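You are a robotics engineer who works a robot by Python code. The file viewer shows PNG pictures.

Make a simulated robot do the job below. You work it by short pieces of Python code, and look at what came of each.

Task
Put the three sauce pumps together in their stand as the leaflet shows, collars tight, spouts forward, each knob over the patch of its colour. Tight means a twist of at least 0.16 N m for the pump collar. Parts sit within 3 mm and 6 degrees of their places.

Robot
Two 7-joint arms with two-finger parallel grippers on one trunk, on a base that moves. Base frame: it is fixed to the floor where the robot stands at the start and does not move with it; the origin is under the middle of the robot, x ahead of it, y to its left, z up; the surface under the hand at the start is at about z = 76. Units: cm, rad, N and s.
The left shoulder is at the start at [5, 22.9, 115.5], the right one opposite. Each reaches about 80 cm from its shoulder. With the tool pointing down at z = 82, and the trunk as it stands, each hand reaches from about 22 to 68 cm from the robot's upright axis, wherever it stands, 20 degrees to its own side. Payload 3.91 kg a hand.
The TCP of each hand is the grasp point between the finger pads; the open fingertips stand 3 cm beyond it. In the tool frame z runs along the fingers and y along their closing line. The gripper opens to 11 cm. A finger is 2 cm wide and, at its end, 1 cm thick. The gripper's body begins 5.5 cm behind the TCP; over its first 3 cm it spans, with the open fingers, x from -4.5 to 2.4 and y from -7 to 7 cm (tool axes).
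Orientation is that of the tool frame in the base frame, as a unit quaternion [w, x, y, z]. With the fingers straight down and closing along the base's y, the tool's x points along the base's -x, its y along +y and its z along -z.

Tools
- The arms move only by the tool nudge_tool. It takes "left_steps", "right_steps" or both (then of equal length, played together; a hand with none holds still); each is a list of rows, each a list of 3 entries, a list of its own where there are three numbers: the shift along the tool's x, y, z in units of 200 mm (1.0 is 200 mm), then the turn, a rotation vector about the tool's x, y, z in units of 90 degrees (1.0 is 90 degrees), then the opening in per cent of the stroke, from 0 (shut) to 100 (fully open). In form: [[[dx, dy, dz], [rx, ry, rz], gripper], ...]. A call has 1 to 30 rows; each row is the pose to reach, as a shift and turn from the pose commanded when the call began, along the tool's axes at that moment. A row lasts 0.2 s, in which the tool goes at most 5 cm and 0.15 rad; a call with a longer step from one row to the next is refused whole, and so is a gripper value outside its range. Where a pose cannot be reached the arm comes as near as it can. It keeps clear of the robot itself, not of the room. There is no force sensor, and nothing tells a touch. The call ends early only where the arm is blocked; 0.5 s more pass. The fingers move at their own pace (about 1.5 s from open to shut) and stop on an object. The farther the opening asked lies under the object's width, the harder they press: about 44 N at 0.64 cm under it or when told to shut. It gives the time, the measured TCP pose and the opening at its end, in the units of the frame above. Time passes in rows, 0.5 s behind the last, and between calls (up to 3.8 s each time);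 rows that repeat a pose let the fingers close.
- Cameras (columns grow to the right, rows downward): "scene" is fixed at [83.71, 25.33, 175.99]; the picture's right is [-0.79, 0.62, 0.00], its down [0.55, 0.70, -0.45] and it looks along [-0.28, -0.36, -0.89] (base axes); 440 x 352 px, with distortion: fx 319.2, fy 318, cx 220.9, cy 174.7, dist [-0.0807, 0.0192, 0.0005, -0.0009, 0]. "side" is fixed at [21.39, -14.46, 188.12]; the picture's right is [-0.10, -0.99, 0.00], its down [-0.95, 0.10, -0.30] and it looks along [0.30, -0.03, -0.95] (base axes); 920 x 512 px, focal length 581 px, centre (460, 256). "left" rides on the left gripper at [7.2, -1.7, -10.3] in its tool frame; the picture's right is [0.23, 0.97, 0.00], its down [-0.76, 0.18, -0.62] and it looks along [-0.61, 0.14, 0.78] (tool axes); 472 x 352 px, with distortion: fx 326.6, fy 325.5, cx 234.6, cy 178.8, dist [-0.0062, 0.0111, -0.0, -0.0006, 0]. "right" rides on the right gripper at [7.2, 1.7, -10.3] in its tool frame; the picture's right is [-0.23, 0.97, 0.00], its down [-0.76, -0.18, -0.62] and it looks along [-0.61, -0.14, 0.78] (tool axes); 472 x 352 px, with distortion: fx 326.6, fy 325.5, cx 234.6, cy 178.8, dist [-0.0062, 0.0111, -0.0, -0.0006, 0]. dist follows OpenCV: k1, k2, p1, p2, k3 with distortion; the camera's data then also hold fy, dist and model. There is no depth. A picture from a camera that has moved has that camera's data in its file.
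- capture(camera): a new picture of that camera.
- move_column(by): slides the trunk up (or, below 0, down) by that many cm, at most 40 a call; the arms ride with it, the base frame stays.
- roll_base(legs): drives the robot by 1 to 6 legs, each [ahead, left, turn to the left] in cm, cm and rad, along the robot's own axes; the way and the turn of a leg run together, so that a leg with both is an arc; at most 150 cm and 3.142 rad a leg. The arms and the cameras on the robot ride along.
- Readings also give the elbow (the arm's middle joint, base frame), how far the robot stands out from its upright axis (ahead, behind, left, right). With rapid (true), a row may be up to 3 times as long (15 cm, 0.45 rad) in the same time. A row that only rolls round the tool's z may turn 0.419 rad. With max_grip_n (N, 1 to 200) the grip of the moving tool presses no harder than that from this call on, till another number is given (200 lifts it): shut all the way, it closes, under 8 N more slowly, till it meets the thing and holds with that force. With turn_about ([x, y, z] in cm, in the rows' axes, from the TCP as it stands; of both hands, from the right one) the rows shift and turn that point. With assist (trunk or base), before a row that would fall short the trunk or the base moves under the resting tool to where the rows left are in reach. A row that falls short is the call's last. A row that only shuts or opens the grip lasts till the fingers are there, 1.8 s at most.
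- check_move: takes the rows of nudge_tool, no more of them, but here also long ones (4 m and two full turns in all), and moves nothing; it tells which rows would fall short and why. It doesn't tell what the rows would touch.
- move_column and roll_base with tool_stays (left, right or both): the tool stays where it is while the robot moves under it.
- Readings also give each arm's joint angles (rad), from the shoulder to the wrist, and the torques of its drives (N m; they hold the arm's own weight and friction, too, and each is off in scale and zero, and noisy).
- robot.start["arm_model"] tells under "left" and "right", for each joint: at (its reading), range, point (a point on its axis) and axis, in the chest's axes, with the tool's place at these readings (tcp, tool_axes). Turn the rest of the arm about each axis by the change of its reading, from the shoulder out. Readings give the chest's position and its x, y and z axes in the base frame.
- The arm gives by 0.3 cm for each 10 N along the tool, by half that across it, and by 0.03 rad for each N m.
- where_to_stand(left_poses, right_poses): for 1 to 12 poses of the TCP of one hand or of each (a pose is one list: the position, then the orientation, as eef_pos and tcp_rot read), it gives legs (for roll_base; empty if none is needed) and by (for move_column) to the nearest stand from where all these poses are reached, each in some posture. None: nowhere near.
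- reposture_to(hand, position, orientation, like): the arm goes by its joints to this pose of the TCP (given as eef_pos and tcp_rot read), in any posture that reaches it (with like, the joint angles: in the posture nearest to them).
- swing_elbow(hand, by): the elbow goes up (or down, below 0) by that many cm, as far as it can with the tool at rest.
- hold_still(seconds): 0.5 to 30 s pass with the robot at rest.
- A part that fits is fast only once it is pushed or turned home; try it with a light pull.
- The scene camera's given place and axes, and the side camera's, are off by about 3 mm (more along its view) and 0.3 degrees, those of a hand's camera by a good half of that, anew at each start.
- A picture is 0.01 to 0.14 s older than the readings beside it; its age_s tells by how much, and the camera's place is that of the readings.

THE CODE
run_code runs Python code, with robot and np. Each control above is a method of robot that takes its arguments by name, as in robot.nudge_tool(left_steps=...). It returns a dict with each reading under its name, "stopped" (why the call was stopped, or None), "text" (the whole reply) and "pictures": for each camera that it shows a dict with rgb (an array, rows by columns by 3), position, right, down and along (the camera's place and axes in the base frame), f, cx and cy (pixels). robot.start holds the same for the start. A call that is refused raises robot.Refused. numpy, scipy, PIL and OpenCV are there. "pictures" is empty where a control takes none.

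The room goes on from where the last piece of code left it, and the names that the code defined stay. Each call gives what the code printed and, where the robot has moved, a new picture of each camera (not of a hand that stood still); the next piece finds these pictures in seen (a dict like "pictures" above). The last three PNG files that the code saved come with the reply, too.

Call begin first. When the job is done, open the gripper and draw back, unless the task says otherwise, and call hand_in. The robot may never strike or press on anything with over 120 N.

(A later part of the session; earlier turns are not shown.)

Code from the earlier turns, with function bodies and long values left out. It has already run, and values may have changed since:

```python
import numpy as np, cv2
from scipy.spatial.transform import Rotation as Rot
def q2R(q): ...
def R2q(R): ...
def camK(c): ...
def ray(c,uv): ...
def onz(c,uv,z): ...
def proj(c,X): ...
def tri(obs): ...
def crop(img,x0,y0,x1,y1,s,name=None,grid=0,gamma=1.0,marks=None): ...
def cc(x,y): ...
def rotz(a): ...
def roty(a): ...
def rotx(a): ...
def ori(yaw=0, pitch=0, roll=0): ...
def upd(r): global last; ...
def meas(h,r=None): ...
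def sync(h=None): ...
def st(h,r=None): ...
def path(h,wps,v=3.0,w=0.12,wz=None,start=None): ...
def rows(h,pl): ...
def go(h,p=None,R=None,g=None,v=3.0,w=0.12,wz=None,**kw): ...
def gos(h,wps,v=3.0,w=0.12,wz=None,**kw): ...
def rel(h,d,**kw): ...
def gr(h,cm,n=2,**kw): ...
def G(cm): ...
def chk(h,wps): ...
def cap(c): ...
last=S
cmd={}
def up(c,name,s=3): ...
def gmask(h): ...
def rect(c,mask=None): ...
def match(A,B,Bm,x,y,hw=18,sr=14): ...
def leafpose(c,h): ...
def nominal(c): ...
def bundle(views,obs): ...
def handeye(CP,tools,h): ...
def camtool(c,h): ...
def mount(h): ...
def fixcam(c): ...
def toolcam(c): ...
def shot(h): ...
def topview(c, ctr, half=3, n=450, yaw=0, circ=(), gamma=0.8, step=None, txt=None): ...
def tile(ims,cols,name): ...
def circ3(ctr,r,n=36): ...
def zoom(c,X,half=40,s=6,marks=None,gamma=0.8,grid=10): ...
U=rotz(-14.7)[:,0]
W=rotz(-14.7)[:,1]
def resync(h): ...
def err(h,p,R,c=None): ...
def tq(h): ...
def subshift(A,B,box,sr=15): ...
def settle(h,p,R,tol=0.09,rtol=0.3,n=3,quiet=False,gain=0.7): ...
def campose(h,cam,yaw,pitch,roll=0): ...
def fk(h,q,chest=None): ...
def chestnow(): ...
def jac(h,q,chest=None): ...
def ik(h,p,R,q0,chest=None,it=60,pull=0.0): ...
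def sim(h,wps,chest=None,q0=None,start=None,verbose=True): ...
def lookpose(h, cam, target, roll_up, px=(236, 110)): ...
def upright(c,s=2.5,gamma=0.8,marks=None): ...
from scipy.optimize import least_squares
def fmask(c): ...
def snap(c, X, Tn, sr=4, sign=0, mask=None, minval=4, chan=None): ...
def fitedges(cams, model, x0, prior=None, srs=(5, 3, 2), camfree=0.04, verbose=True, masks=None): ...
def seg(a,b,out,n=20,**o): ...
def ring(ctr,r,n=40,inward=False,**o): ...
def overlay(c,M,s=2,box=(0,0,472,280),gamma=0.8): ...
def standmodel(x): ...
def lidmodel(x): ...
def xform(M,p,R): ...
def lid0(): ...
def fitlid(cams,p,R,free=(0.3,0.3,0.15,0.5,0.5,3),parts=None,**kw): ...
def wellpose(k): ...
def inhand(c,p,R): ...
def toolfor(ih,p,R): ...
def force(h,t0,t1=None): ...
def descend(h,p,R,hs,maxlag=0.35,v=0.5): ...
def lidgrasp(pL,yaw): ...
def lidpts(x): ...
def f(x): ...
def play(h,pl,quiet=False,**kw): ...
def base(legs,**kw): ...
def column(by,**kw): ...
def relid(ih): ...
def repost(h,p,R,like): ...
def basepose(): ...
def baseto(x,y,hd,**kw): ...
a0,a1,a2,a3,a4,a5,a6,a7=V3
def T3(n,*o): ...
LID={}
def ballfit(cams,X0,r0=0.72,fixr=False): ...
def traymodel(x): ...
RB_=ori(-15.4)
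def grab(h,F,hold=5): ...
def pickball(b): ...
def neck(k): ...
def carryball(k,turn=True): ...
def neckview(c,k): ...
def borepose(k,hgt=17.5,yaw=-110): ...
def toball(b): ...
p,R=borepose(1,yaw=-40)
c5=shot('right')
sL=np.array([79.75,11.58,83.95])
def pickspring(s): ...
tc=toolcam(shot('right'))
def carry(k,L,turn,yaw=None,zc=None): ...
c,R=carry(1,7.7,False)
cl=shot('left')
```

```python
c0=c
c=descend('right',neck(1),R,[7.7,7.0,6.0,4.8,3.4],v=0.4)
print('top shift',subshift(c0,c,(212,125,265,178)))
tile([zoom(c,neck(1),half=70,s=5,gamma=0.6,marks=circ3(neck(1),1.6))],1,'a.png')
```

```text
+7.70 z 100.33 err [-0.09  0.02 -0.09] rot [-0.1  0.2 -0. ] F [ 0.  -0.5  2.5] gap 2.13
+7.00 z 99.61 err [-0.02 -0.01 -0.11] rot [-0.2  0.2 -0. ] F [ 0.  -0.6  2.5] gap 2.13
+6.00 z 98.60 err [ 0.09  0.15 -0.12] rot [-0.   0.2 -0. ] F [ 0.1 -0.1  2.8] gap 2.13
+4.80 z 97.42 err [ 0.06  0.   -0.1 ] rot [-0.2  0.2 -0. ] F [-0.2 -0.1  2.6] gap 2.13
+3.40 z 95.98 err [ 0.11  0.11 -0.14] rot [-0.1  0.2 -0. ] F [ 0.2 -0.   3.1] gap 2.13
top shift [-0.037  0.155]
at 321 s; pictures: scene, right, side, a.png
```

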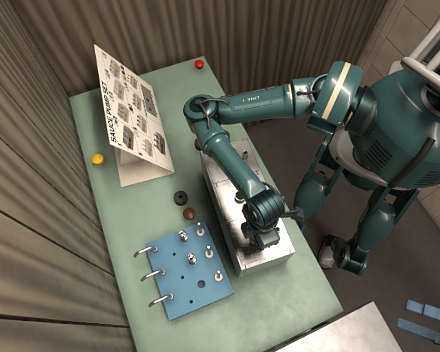

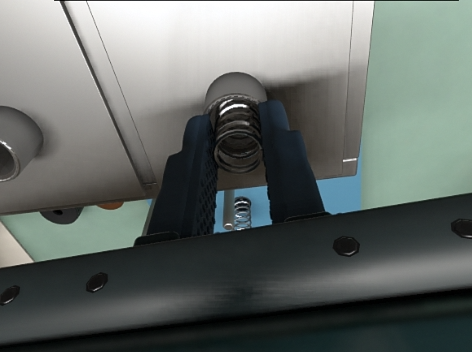

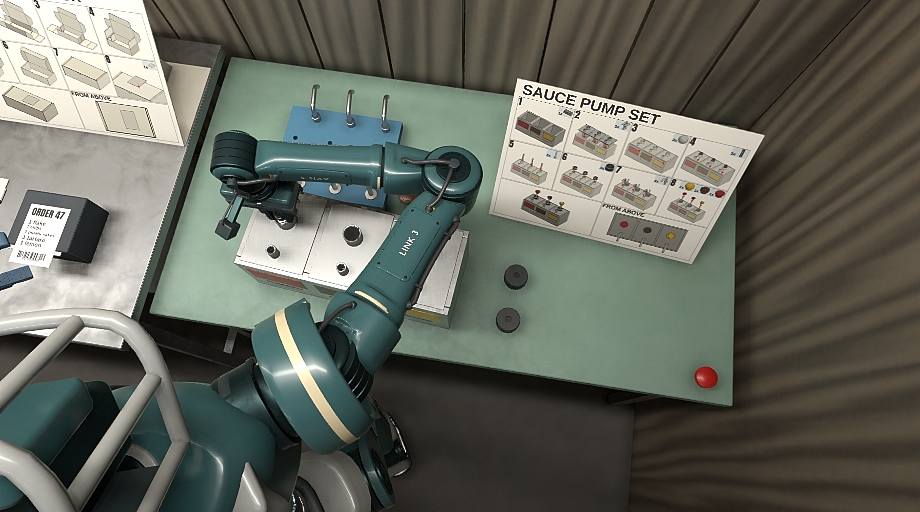

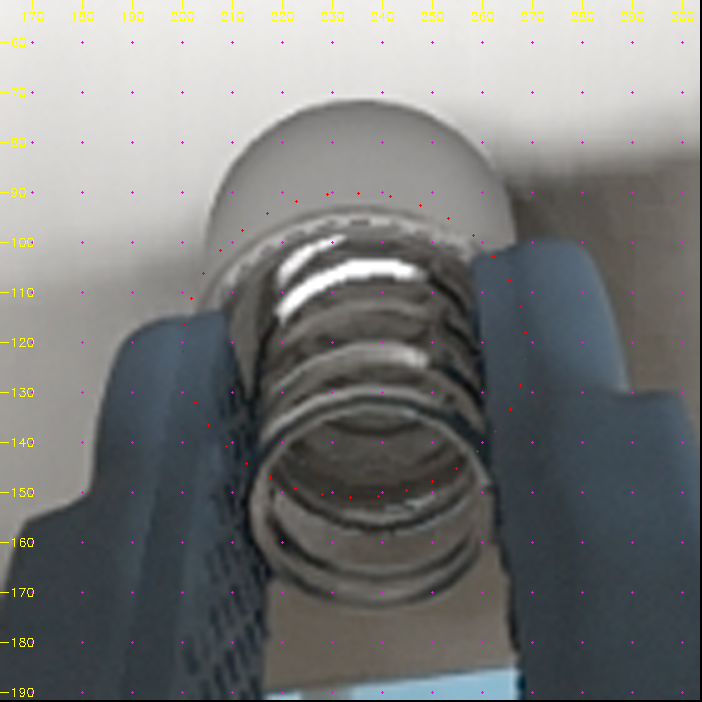

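```python
gr('right',3.2,n=4); c1=shot('right'); rel('right',[0,0,5],v=2,quiet=True)
p,R=borepose(1,yaw=-40); go('right',p,R,g=G(6)); c5=shot('right')
def tospring(s):
    go('right',s+[0,0,16],RB_,g=G(3.8),v=3,quiet=True)
    go('right',s+[0,0,5],RB_,v=2,quiet=True)
    c=settle('right',s+[0,0,4.5],RB_,n=2)
    return topview(c,s,half=2.5,n=480,yaw=-15.4,circ=(1.08,))
sM=np.array([77.8,4.33,83.95])
tile([zoom(c1,neck(1),half=60,s=4,gamma=0.6),zoom(c5,neck(1),half=40,s=6,gamma=0.5),tospring(sM)],3,'a.png')
```

```text
right t 322.2 p [61.55 12.5  95.89] err [ 0.12  0.01 -0.23] rerr [-0.1  0.1 -0. ] gap 3.2 q [1.208, 1.077, -1.203, 2.14, -1.688, 1.7, -1.408] 
right t 324.7 p [63.89  9.32 98.06] err [-0.07  0.12 -0.1 ] rerr [-0.1 -0.1 -0.3] gap 6.03 q [1.15, 1.265, -1.107, 1.997, -1.395, 1.534, -1.283] 
settle 1 err [ 0.03 -0.05 -0.04] [-0.08  0.26 -0.01]
at 329 s; pictures: scene, right, side, a.png
```

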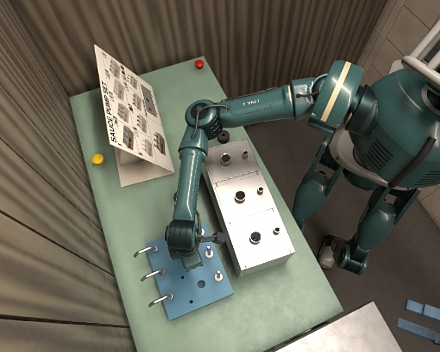

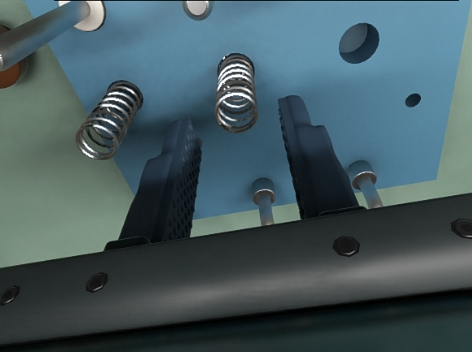

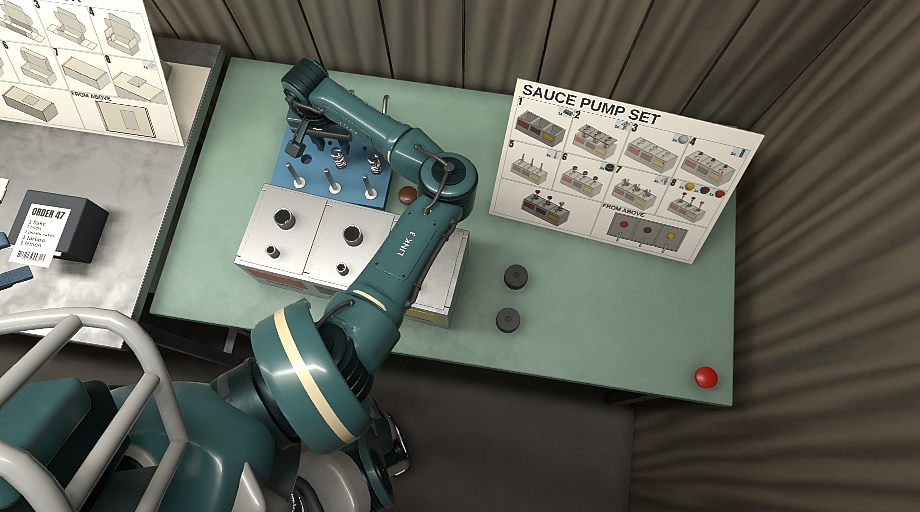

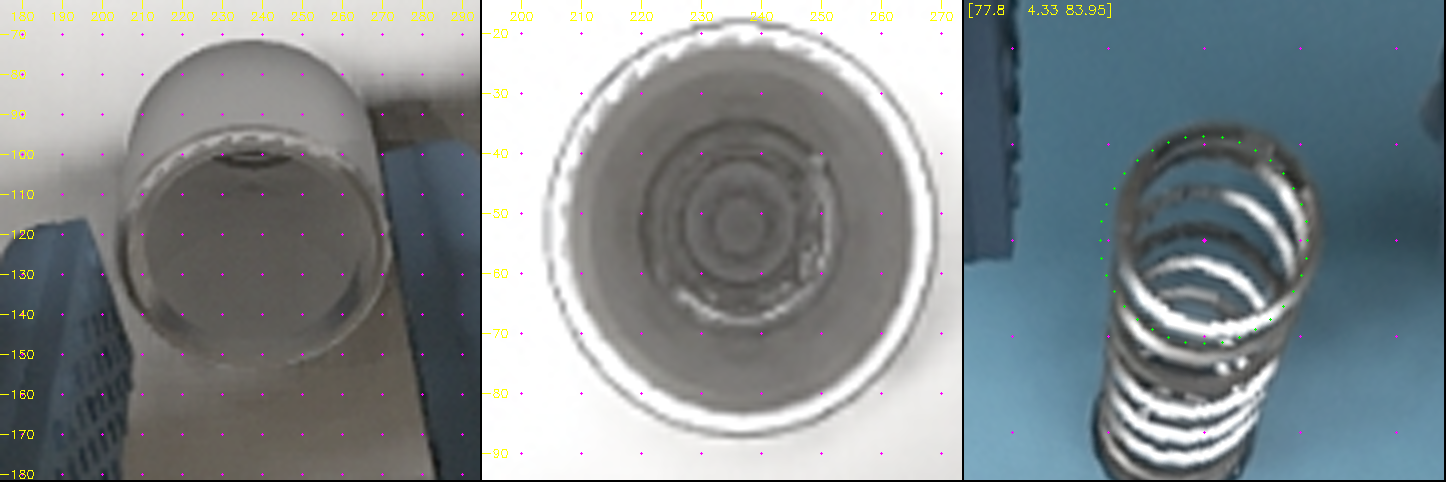

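```python
ims=pickspring(sM-0.1*W+0.03*U)
if 1.9<last['right_finger_gap']<2.3:
    c,R=carry(0,8.0,True); cl=shot('left')
    ims+=[zoom(c,neck(0),half=58,s=4,gamma=0.6,marks=circ3(neck(0),1.6)),zoom(cl,neck(0)+[0,0,2],half=40,s=5.8)]
tile(ims,3,'a.png')
```

```text
settle 1 err [ 0.08 -0.05 -0.06] [ 0.07 -0.24  0.02]
gap 2.13
right t 335.7 p [77.73  4.23 89.12] err [-0.07  0.    0.12] rerr [ 0.2 -0.3  0.1] gap 2.13 q [1.166, 1.072, -1.258, 1.497, -1.759, 1.504, -2.032] 
base [16.99, 18.98, -0.002] [16.98, 18.97, 116.12] None []
settle 0 err [-0.06 -0.06 -0.08] [0.05 0.11 0.21]
at 343 s; pictures: scene, right, left, side, a.png
```

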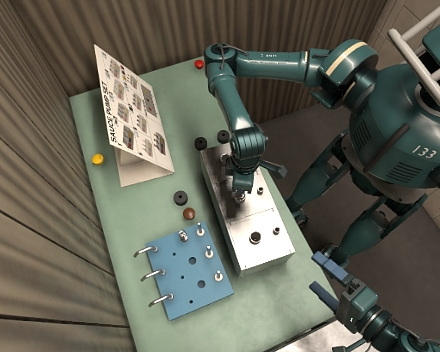

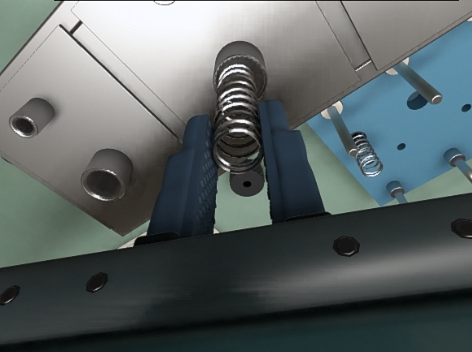

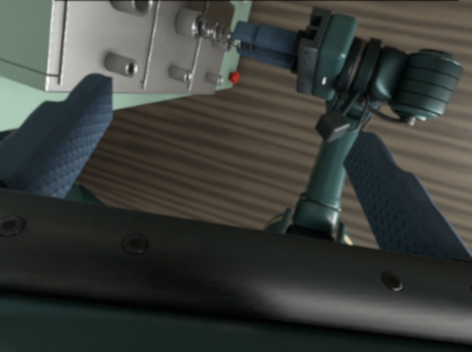

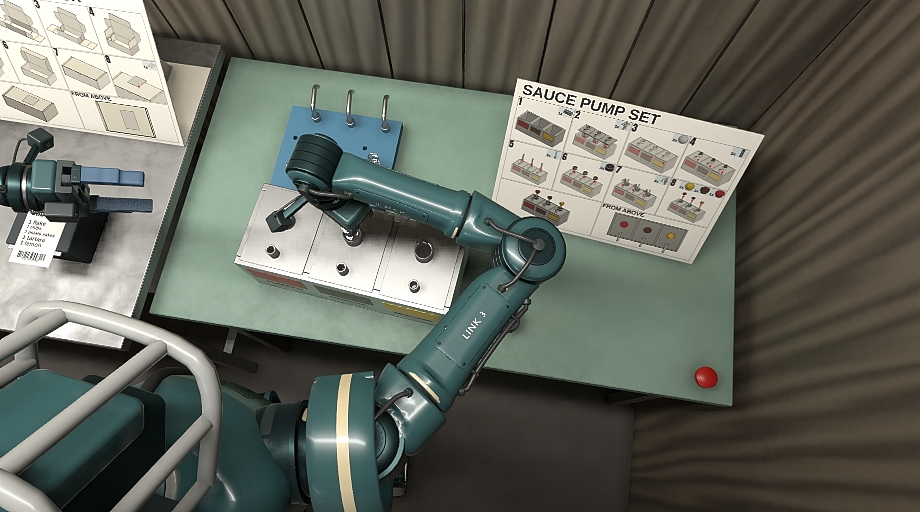

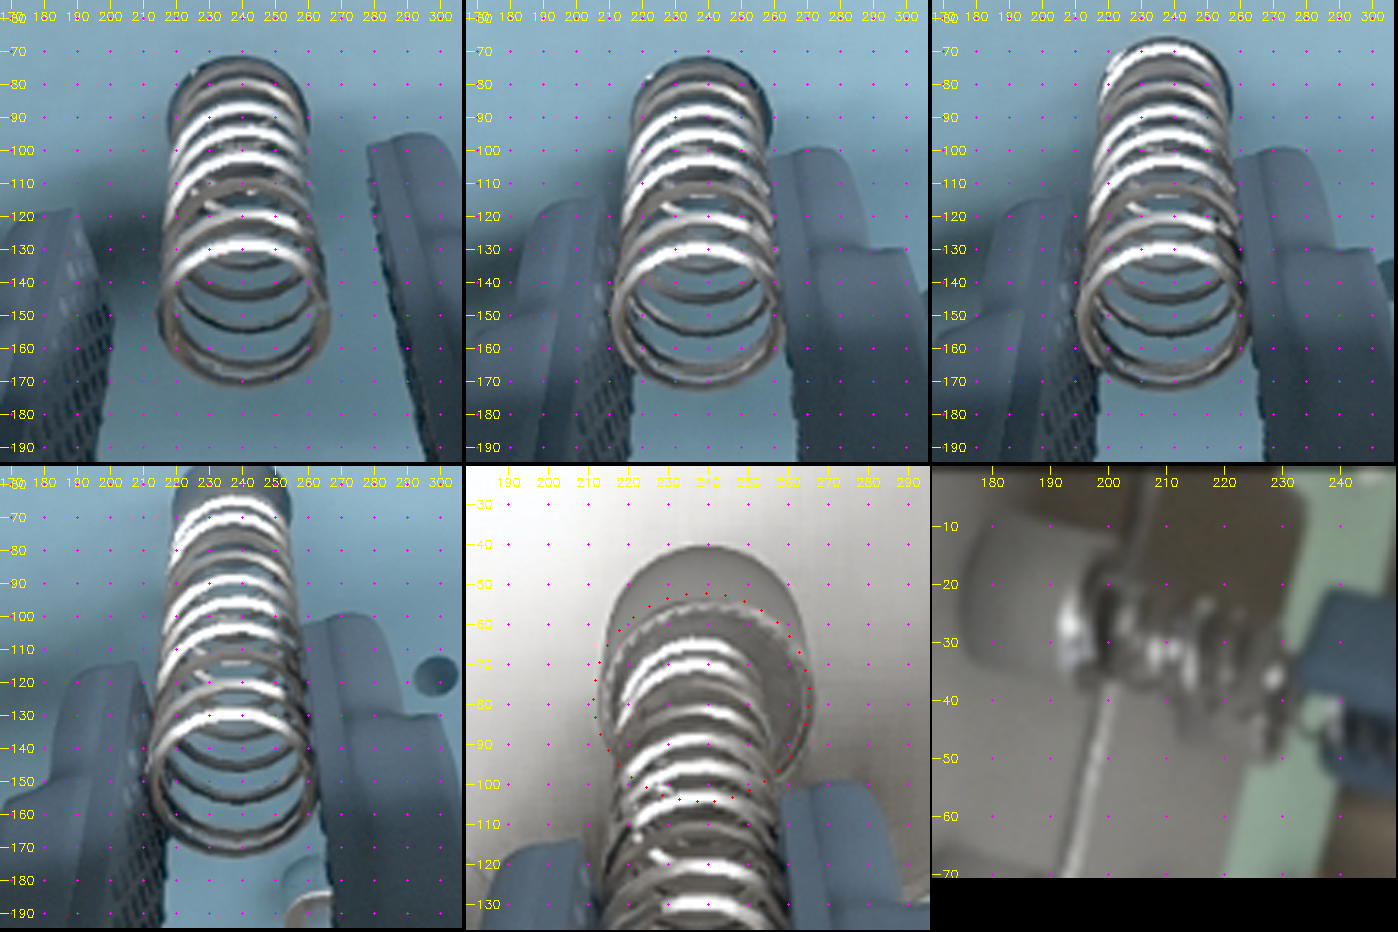

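```python
lib7=r'''
def arcfit(c,X0,r,lim=70,srs=(6,3,2),near=True,n=30,**kw):
    # x,y of an upright cylinder from the arc of its edge nearest to (or farthest from) the camera; z is taken as known
    X0=np.array(X0,float); d=c['position']-X0; a0=np.arctan2(d[1],d[0])+(0 if near else np.pi)
    t=a0+np.radians(np.linspace(-lim,lim,n)); D=np.c_[np.cos(t),np.sin(t),0*t]; x=X0[:2].copy(); m=fmask(c)
    for sr in srs:
        X=np.r_[x,X0[2]]; e,nn,ok=snap(c,X+r*D,X+(r+.1)*D,sr=sr,mask=m,**kw)
        if ok.sum()<6: return X,9.
        f=lambda x:((proj(c,np.r_[x,X0[2]]+r*D)-e)*nn).sum(1)[ok]
        s=least_squares(f,x,loss='cauchy',f_scale=0.5); x=s.x
    return np.r_[x,X0[2]],float(np.median(abs(s.fun)))
def center(h,find,tip,z,R,tol=0.07,n=4,gain=0.8):
    # find(c) -> target point; tip: the held part's end in the tool frame; keeps the TCP at height z
    for i in range(n+1):
        c=shot(h); X,q=find(c); e=X-(c['P']+c['R']@np.array(tip,float)); e[2]=z-c['P'][2]
        re=Rot.from_matrix(R@c['R'].T).as_rotvec()
        print('  centre',i,'off',e.round(2),'fit',round(q,2),'rot',np.degrees(re).round(1))
        if q>0.8 or np.abs(e).max()>0.9: raise RuntimeError('bad fit')
        if np.hypot(e[0],e[1])<tol or i==n: break
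        e[2]*=0.6
        go(h,cmd[h][0]+gain*e,None,quiet=True)
    return c,X
'''
open('lib7.py','w').write(lib7); exec(lib7)
def findneck(k): return lambda c: arcfit(c,[LID[k][0][0],LID[k][0][1],90.19],1.6,lim=65)
def feed(k,R,hs,box):
    c0,X=center('right',findneck(k),[0,0,8.0],92.72+hs[0],R,tol=0.09); print(X-LID[k][0])
    p=cmd['right'][0].copy(); p[2]=92.72
    c=descend('right',p,R,hs[1:],v=0.4)
    sh=subshift(c0,c,box); print('top shift',sh)
    return c0,c,sh
c0,c,sh=feed(0,R,[8.6,7.7,7.0,6.0,4.8,3.45],(212,125,265,178))
tile([zoom(c0,neck(0),half=58,s=4,gamma=0.6,marks=circ3(findneck(0)(c0)[0],1.6)),zoom(c,neck(0),half=58,s=4,gamma=0.6)],2,'a.png')
```

```text
centre 0 off [0.17 0.05 0.08] fit 0.09 rot [-0.  -0.1 -0.2]
  centre 1 off [0.03 0.06 0.08] fit 0.07 rot [ 0.  -0.  -0.1]
[0.097 0.056 0.006]
+7.70 z 100.26 err [-0.06 -0.   -0.16] rot [0.  0.  0.2] F [-0.5  0.2  1.9] gap 2.13
+7.00 z 99.65 err [-0.22  0.05 -0.07] rot [0.1 0.  0.2] F [-0.5 -0.   1.9] gap 2.13
+6.00 z 98.68 err [-0.03  0.   -0.04] rot [-0.1  0.   0.2] F [-0.2  0.3  1.2] gap 2.13
+4.80 z 97.43 err [-0.25  0.05 -0.09] rot [-0.   0.1  0.2] F [-0.8  0.3  1.6] gap 2.13
+3.45 z 96.14 err [-0.02  0.11 -0.03] rot [-0.   0.   0.3] F [-0.1  0.3  0.7] gap 2.13
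top shift [-0.074 -0.006]
at 348 s; pictures: scene, right, side, a.png
```

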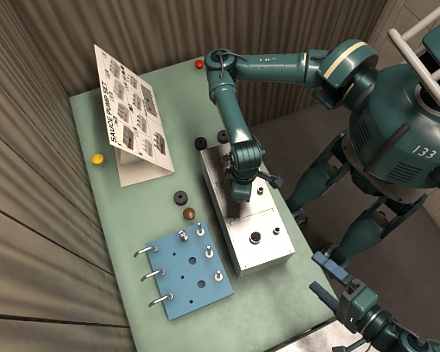

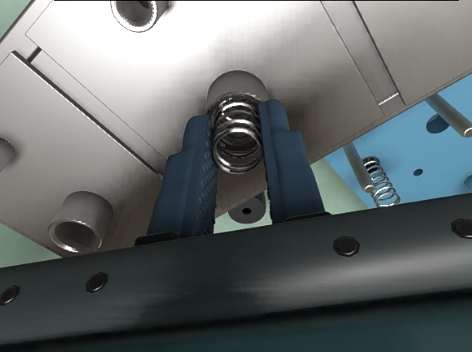

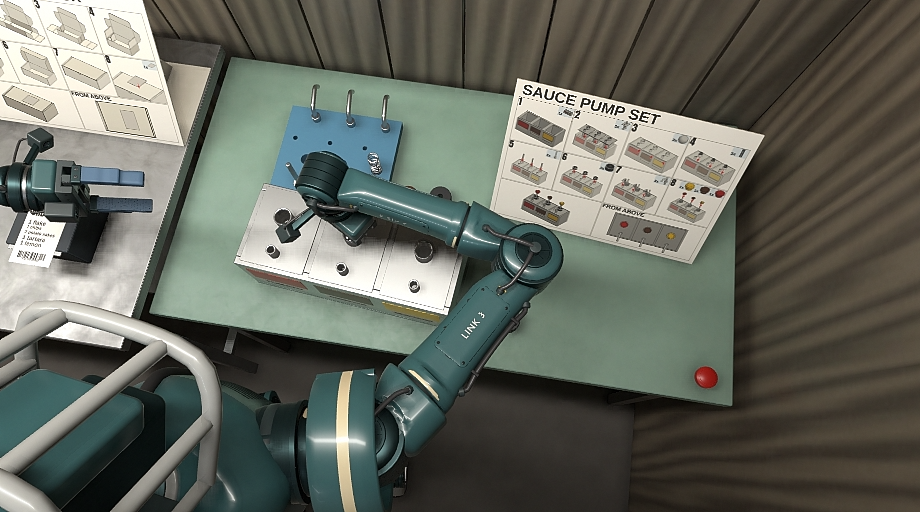

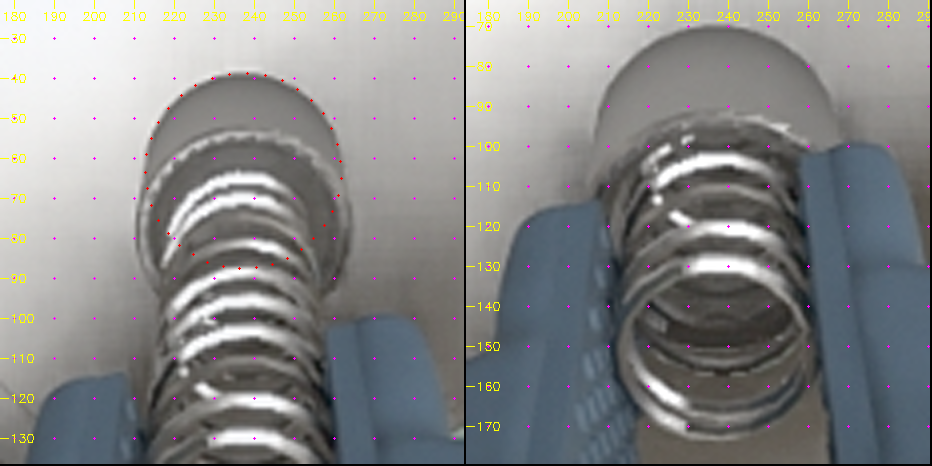

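```python
gr('right',3.2,n=4); rel('right',[0,0,5],v=2,quiet=True)
p,R=borepose(0,yaw=-50); go('right',p,R,g=G(6)); c5=shot('right')
go('right',[60,-6,102],ori(-45))
baseto(17,19,25)
sR=np.array([75.8,-2.92,83.95])
tile([zoom(c5,neck(0),half=40,s=6,gamma=0.5),tospring(sR)],2,'a.png')
```

```text
right t 349.4 p [57.07  0.61 96.15] err [-0.07  0.03 -0.02] rerr [ 0.  -0.   0.2] gap 3.25 q [1.381, 0.857, -1.382, 2.033, -1.662, 1.667, -1.199] 
right t 351.6 p [58.65 -3.35 97.99] err [-0.27 -0.2  -0.17] rerr [ 0.1 -0.1 -0.1] gap 6.04 q [1.318, 1.004, -1.253, 1.864, -1.391, 1.597, -1.403] 
right t 352.8 p [ 60.    -6.24 102.06] err [ 0.   -0.24  0.06] rerr [0.1 0.1 0.1] gap 6.04 q [1.456, 0.977, -1.276, 1.911, -1.562, 1.778, -1.433] 
base [16.68, 18.8, 0.433] [16.91, 19.04, 116.29] None []
settle 1 err [-0.07 -0.05 -0.03] [-0.11 -0.    0.22]
at 359 s; pictures: scene, right, left, side, a.png
```

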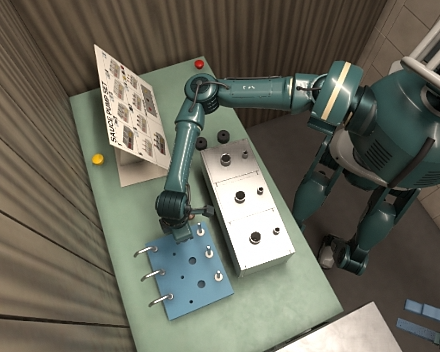

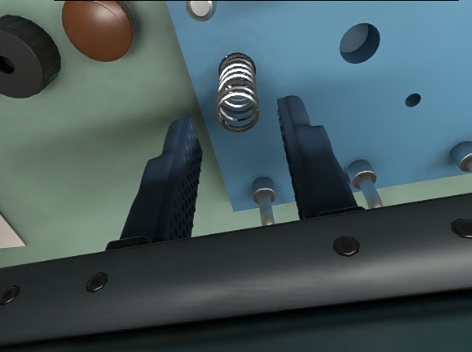

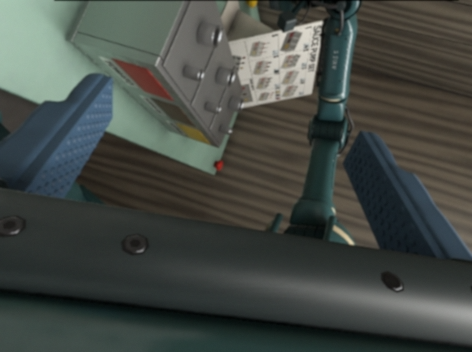

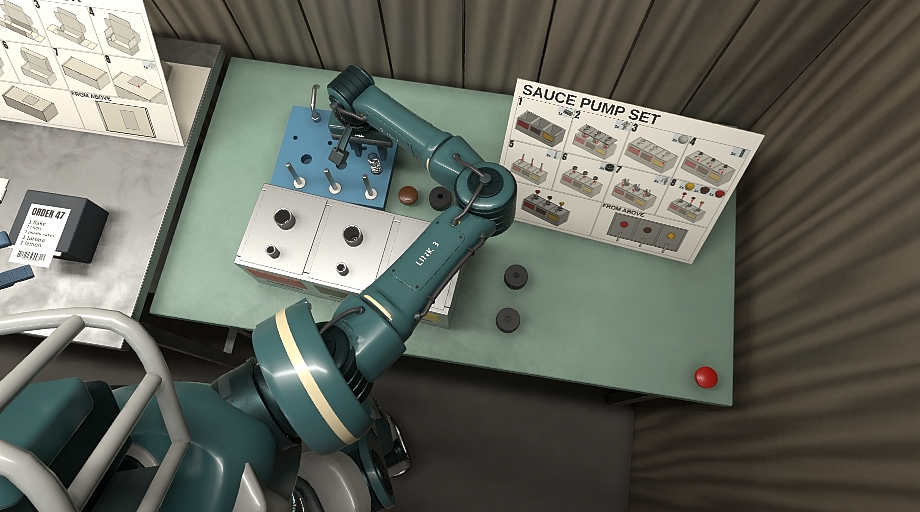

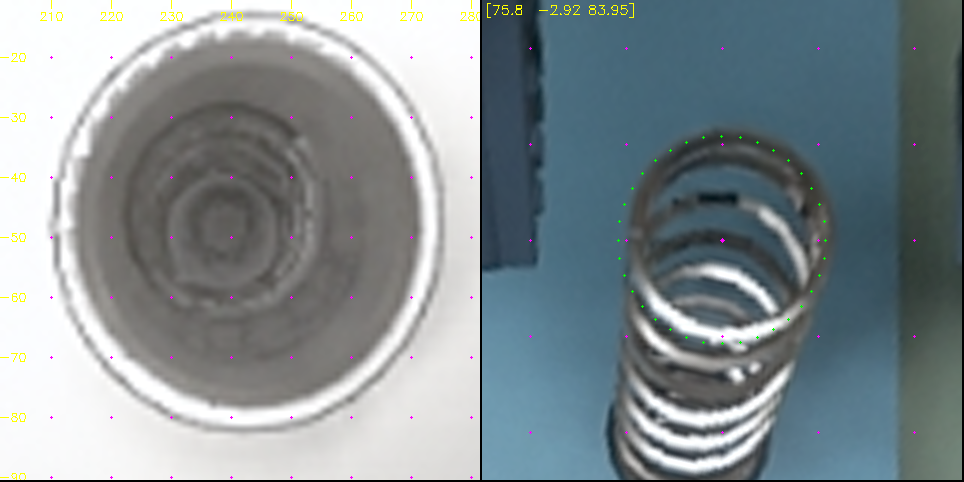

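```python
ims=pickspring(sR-0.07*W)[3:]
if 1.9<last['right_finger_gap']<2.3:
    c,R=carry(-1,8.0,True)
    c0,c,sh=feed(-1,R,[8.6,7.7,7.0,6.0,4.8,3.45],(212,125,265,178))
    ims+=[zoom(c0,neck(-1),half=58,s=4,gamma=0.6),zoom(c,neck(-1),half=58,s=4,gamma=0.6)]
tile(ims,3,'a.png')
```

```text
settle 2 err [ 0.08 -0.01 -0.08] [-0.07  0.04 -0.24]
gap 2.16
right t 367.2 p [75.71 -3.15 88.88] err [-0.07 -0.16 -0.12] rerr [ 0.3 -0.2  0.1] gap 2.15 q [1.162, 1.278, -1.335, 1.59, -1.689, 1.414, -2.133] 
base [16.97, 18.93, -0.01] [16.83, 19.1, 116.6] None []
settle 3 err [ 0.01 -0.09 -0.11] [ 0.37 -0.12 -0.04]
  centre 0 off [-0.01  0.1   0.11] fit 0.13 rot [-0.4  0.1  0. ]
  centre 1 off [-0.07 -0.   -0.  ] fit 0.05 rot [-0.4  0.2  0.1]
[-0.049  0.013  0.038]
+7.70 z 100.44 err [ 0.08 -0.14  0.02] rot [ 0.4 -0.2 -0.1] F [-0.2  0.4  1.5] gap 2.15
+7.00 z 99.63 err [ 0.14 -0.18 -0.09] rot [ 0.4 -0.1 -0.2] F [-0.4  0.5  0.6] gap 2.15
+6.00 z 98.62 err [ 0.02 -0.11 -0.1 ] rot [ 0.3 -0.1 -0.2] F [-0.4  0.6  2.2] gap 2.15
+4.80 z 97.44 err [ 0.1  -0.09 -0.08] rot [ 0.4 -0.  -0.1] F [ 0.1 -0.2  0.5] gap 2.15
+3.45 z 96.14 err [ 0.07 -0.14 -0.03] rot [ 0.3 -0.1 -0.1] F [ 0.3 -0.1 -0.1] gap 2.15
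top shift [-0.08   0.001]
at 383 s; pictures: scene, right, left, side, a.png
```

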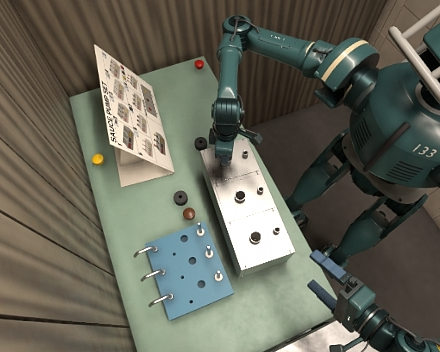

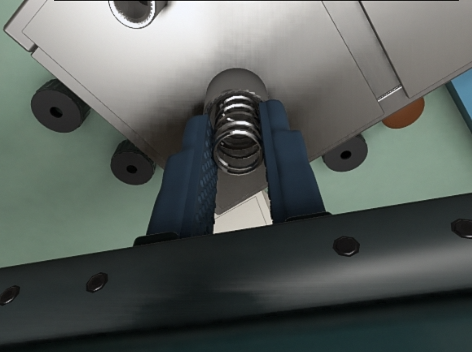

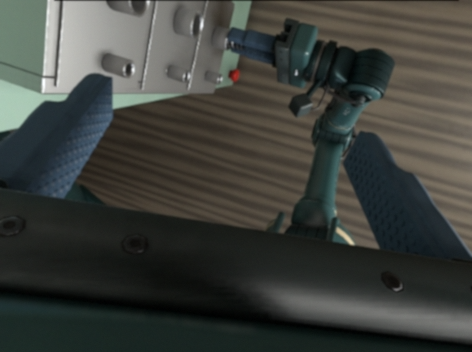

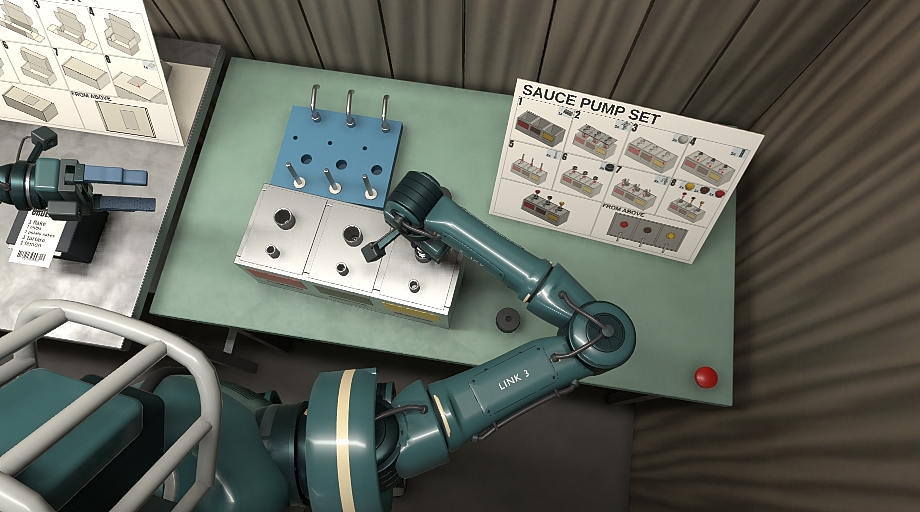

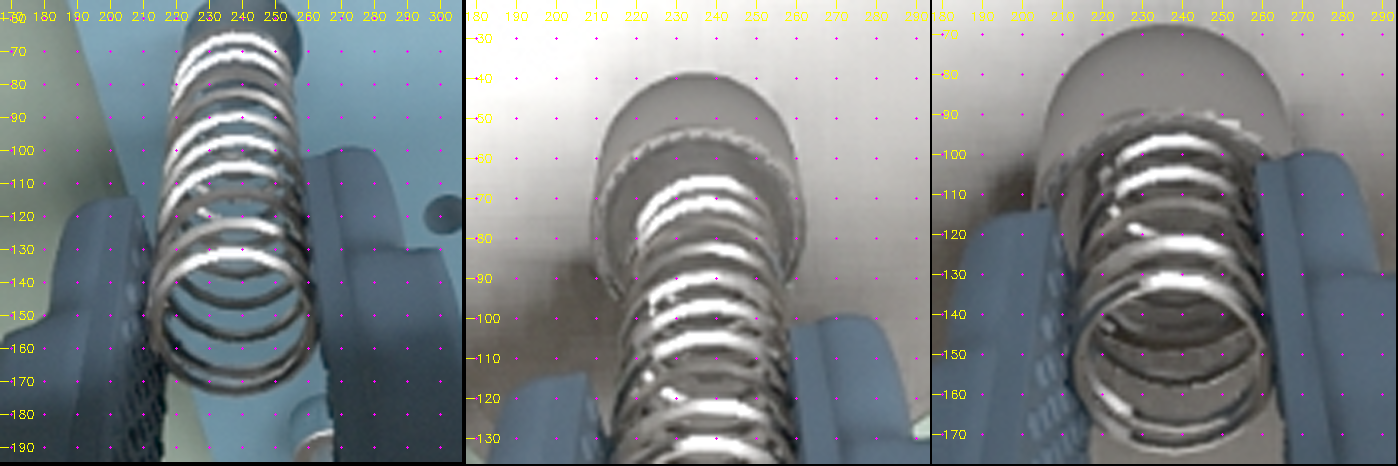

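```python
gr('right',3.2,n=4); rel('right',[0,0,5],v=2,quiet=True)
p,R=borepose(-1,yaw=-50); go('right',p,R,g=G(6)); c5=shot('right')
def discmodel(x):
    return [ring(x[:3],x[3],chan=[-1,0,0.6]),ring([x[4],x[5],x[6]],x[7],n=20,only=lambda c,X,Tn:((Tn-X)[:,:2]*(X-c['position'])[:,:2]).sum(1)>0)]
xp,cs=fitedges([a1,a2,a4],discmodel,[70.42,-1.38,78.55,1.2,70.48,-1.36,87.15,0.45],srs=(3,2))
xp2,cs=fitedges([a0,a1,a4],discmodel,[72.42,5.85,78.55,1.2,72.41,5.82,87.15,0.45],srs=(3,2))
rR=np.array([70.45,-1.38,87.15])
go('right',rR+[0,0,13],RB_,g=G(2.6),v=3,quiet=True)
go('right',rR+[0,0,5],RB_,v=2,quiet=True)
c=settle('right',rR+[0,0,4.0],RB_,n=2)
tile([zoom(c5,neck(-1),half=40,s=6,gamma=0.5),topview(c,rR,half=2,n=480,yaw=-15.4,circ=(0.48,)),topview(c,[rR[0],rR[1],78.55],half=2,n=480,yaw=-15.4,circ=(1.2,))],3,'a.png')
```

```text
right t 383.7 p [ 52.85 -11.68  96.01] err [ 0.1  -0.18 -0.16] rerr [ 0.  -0.5 -0. ] gap 3.14 q [1.232, 1.278, -1.244, 2.169, -1.655, 1.62, -1.491] 
right t 385.8 p [ 54.88 -15.4   98.02] err [ 0.21 -0.14 -0.14] rerr [ 0.4 -0.  -0.3] gap 5.96 q [1.215, 1.321, -1.171, 1.873, -1.335, 1.627, -1.717] 
fit [70.493 -1.395 78.813  1.182 70.459 -1.374 87.24   0.337] n [46, 36, 44] med 0.13 shift [[0.02, -0.05, 0.02], [-0.0, 0.01, 0.0], [-0.01, 0.04, -0.02]]
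fit [72.456  5.837 78.763  1.183 72.459  5.842 87.168  0.334] n [48, 47, 46] med 0.16 shift [[0.03, -0.05, 0.02], [0.01, -0.03, -0.0], [-0.04, 0.08, -0.02]]
settle 1 err [-0.09  0.07  0.03] [ 0.26 -0.05  0.06]
at 390 s; pictures: scene, right, side, a.png
```

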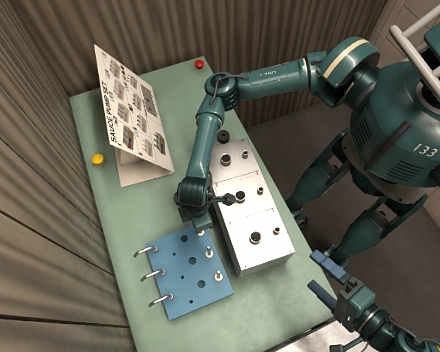

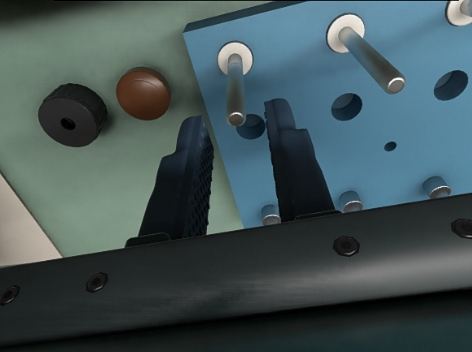

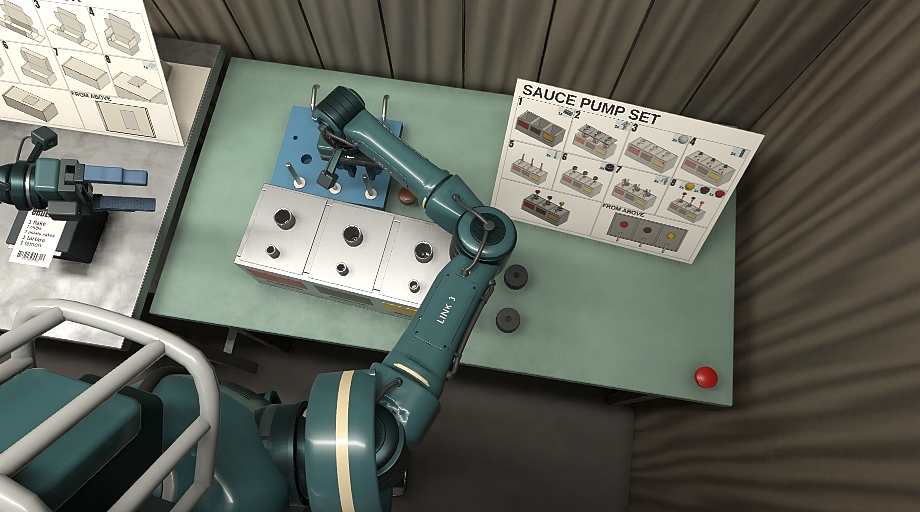

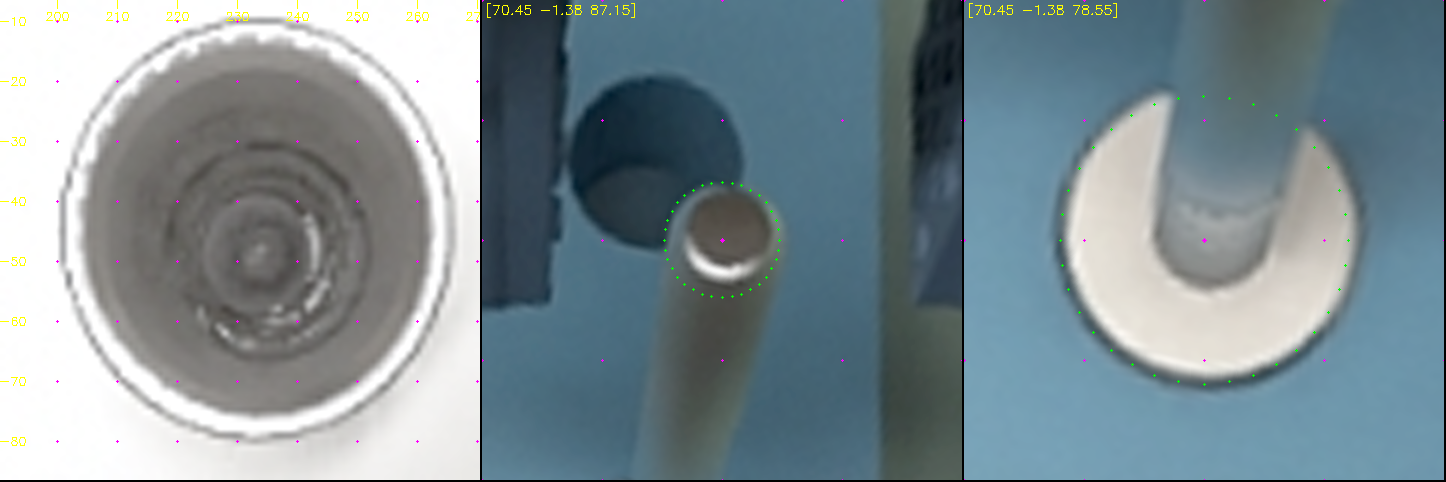

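```python
def finddisc(X0,z=78.78): return lambda c: arcfit(c,[X0[0],X0[1],z],1.19,lim=115,chan=[-1,0,0.5])
def pickpiston(r0):
    go('right',[r0[0],r0[1],87.6],RB_,v=1.2,quiet=True)
    c0,X=center('right',finddisc(r0),[0,0,8.82],87.6,RB_,tol=0.1,n=3)
    g=grab('right',15); c1=shot('right')
    X1,q=finddisc(r0)(c1); h1=c1['R'].T@(X1-c1['P']); zh=(h1[2]+(c0['P'][2]-78.78))/2; print('head in hand',h1,q)
    rel('right',[0,0,1.0],v=0.4,quiet=True)
    rel('right',[0,0,3.0],v=0.8,quiet=True); c3=shot('right')
    h=headinhand(c3,[h1[0],h1[1],zh]); 
    return h,[zoom(c,c['P']+c['R']@[0,0,5],half=70,s=3.3,gamma=0.6) for c in (c1,c3)]
def headinhand(c,h0):
    X0=c['P']+c['R']@np.array(h0); X,q=arcfit(c,X0,1.19,lim=115,chan=[-1,0,0.5]); h=c['R'].T@(X-c['P']); print('head in hand',h,round(q,2)); return h
hd,ims=pickpiston(rR); tile(ims,2,'a.png')
```

```text
centre 0 off [-0.13 -0.09  0.06] fit 0.06 rot [0.  0.4 0. ]
  centre 1 off [-0.01 -0.02 -0.14] fit 0.05 rot [-0.   0.4  0. ]
gap 0.89
head in hand [ 0.012 -0.019  8.993] 0.04339278582537093
head in hand [ 0.02  -0.01   8.977] 0.09
at 397 s; pictures: scene, right, side, a.png
```

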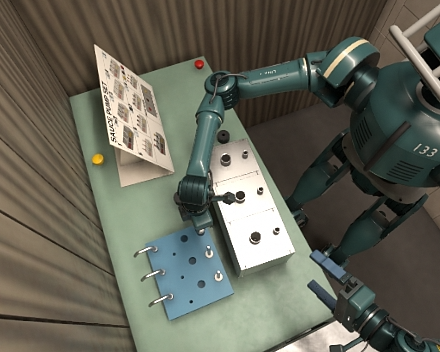

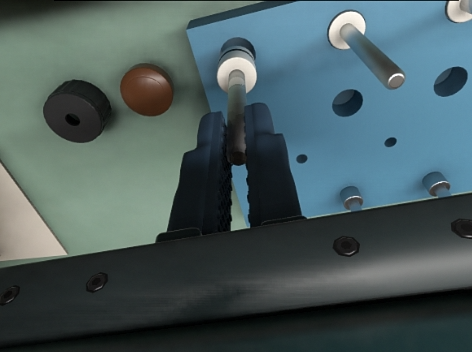

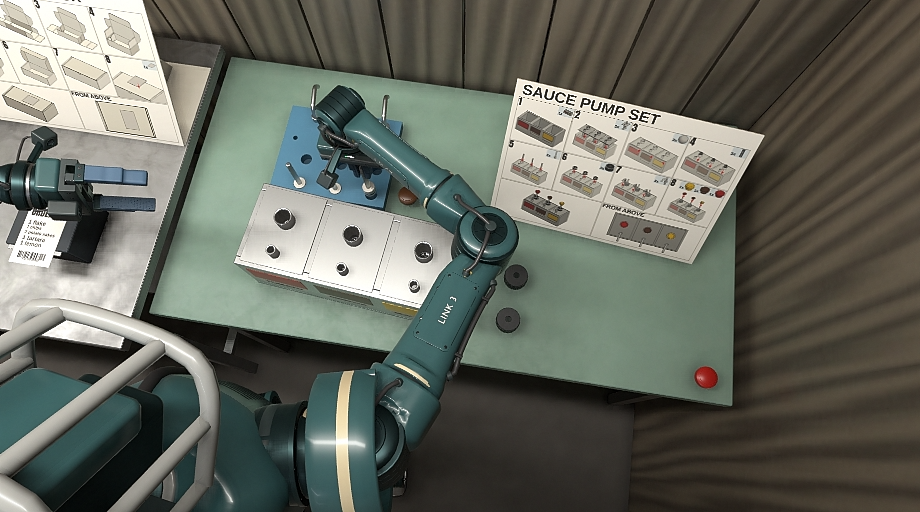

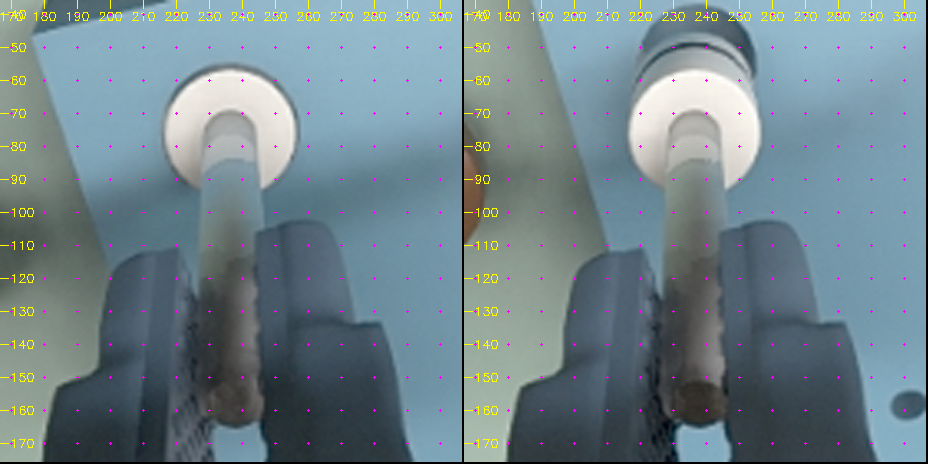

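```python
c,R=carry(-1,11.0,False,yaw=-45)
hd=headinhand(c,hd)
tip=np.array([hd[0]*1.2,hd[1]*1.2,11.0])
c0,X=center('right',findneck(-1),tip,92.72+11.5,R,tol=0.06); cl=shot('left')
tile([zoom(c0,neck(-1),half=50,s=6,gamma=0.6,marks=circ3(X,1.6)),zoom(cl,neck(-1)+[0,0,2],half=30,s=10)],2,'a.png')
```

```text
settle 3 err [0.1  0.01 0.09] [ 0.09 -0.06 -0.15]
head in hand [ 0.02  -0.01   8.977] 0.07
  centre 0 off [-0.07  0.03 -0.19] fit 0.03 rot [-0.1  0.1  0.2]
  centre 1 off [ 0.03 -0.05  0.08] fit 0.04 rot [-0.2  0.1  0. ]
at 404 s; pictures: scene, right, side, a.png
```

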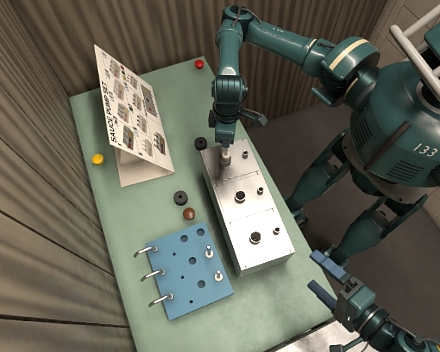

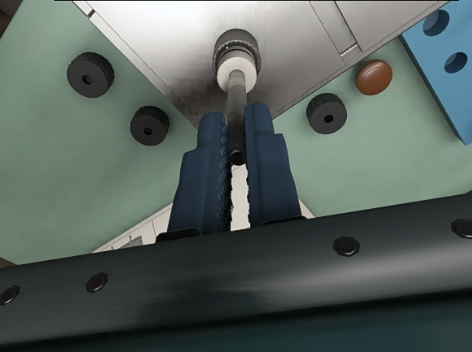

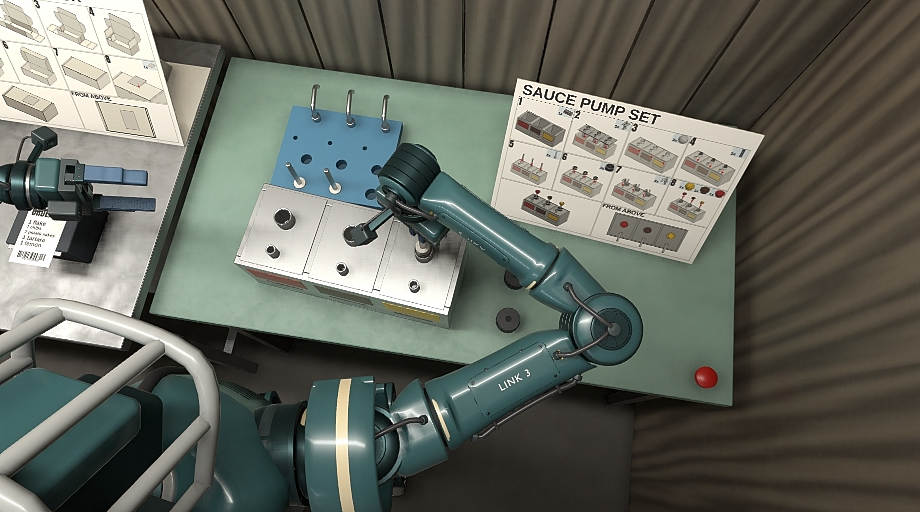

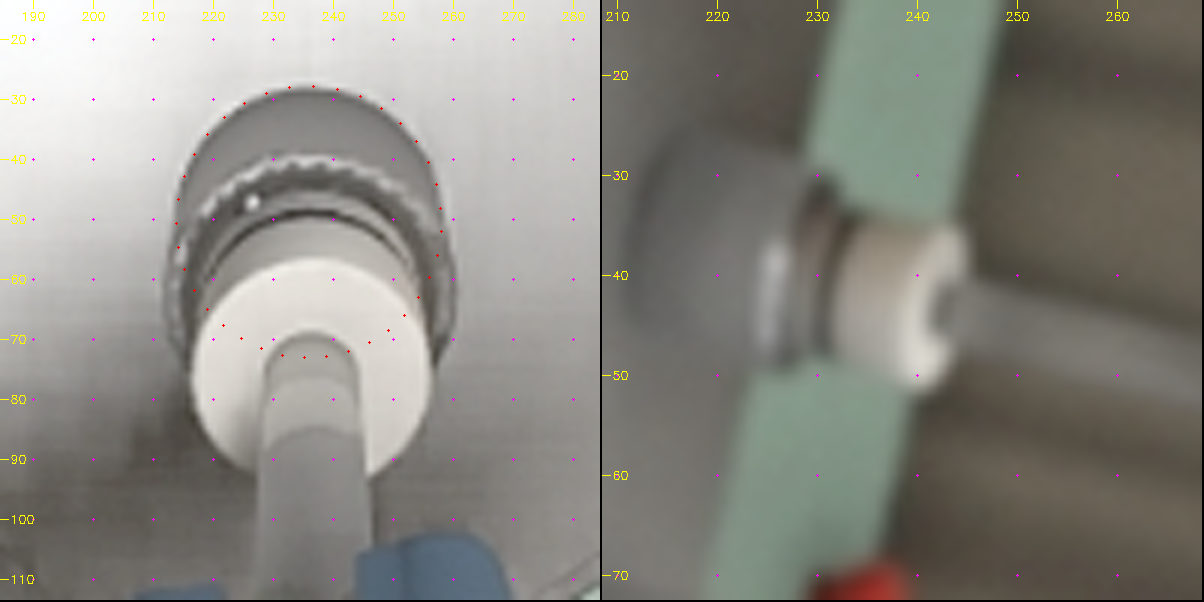

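```python
def feed2(p,R,hs,c0,box,maxlag=0.3,maxsh=1.5,v=0.3):
    t0=tq('right'); out=[]
    for dz in hs:
        go('right',np.array(p)+[0,0,dz],R,v=v,quiet=True); c=shot('right'); e=c['P']-cmd['right'][0]; sh=subshift(c0,c,box); out.append(c)
        print(f'{dz:+.2f} z {c["P"][2]:.2f} err',e.round(2),'F',force('right',t0).round(1),'shift',sh.round(1),'gap',c['gap'])
        if e[2]>maxlag or np.abs(sh).max()>maxsh: break
    return out
p=cmd['right'][0].copy(); p[2]=92.72
cs=feed2(p,R,[11.1,10.7,10.2,9.5,8.5,7.5],c0,(229,145,246,168)); c=cs[-1]
tile([zoom(c,neck(-1),half=80,s=4,gamma=0.6)],2,'a.png')
```

```text
+11.10 z 103.83 err [-0.04 -0.03  0.01] F [0.6 0.4 0.2] shift [0.  0.2] gap 0.89
+10.70 z 103.45 err [ 0.04 -0.06  0.03] F [0.5 0.6 0.9] shift [0.  0.1] gap 0.89
+10.20 z 102.98 err [ 0.04 -0.07  0.06] F [ 1.4  2.2 -0.8] shift [-0.1  0.1] gap 0.89
+9.50 z 102.25 err [0.09 0.03 0.03] F [0.2 1.1 0.2] shift [-0.2  0.1] gap 0.89
+8.50 z 101.29 err [ 0.1  -0.04  0.07] F [ 1.2  0.5 -1.3] shift [-0.2  0. ] gap 0.89
+7.50 z 100.29 err [ 0.01 -0.07  0.07] F [1.4 2.5 0.6] shift [-0.   0.2] gap 0.89
at 410 s; pictures: scene, right, side, a.png
```

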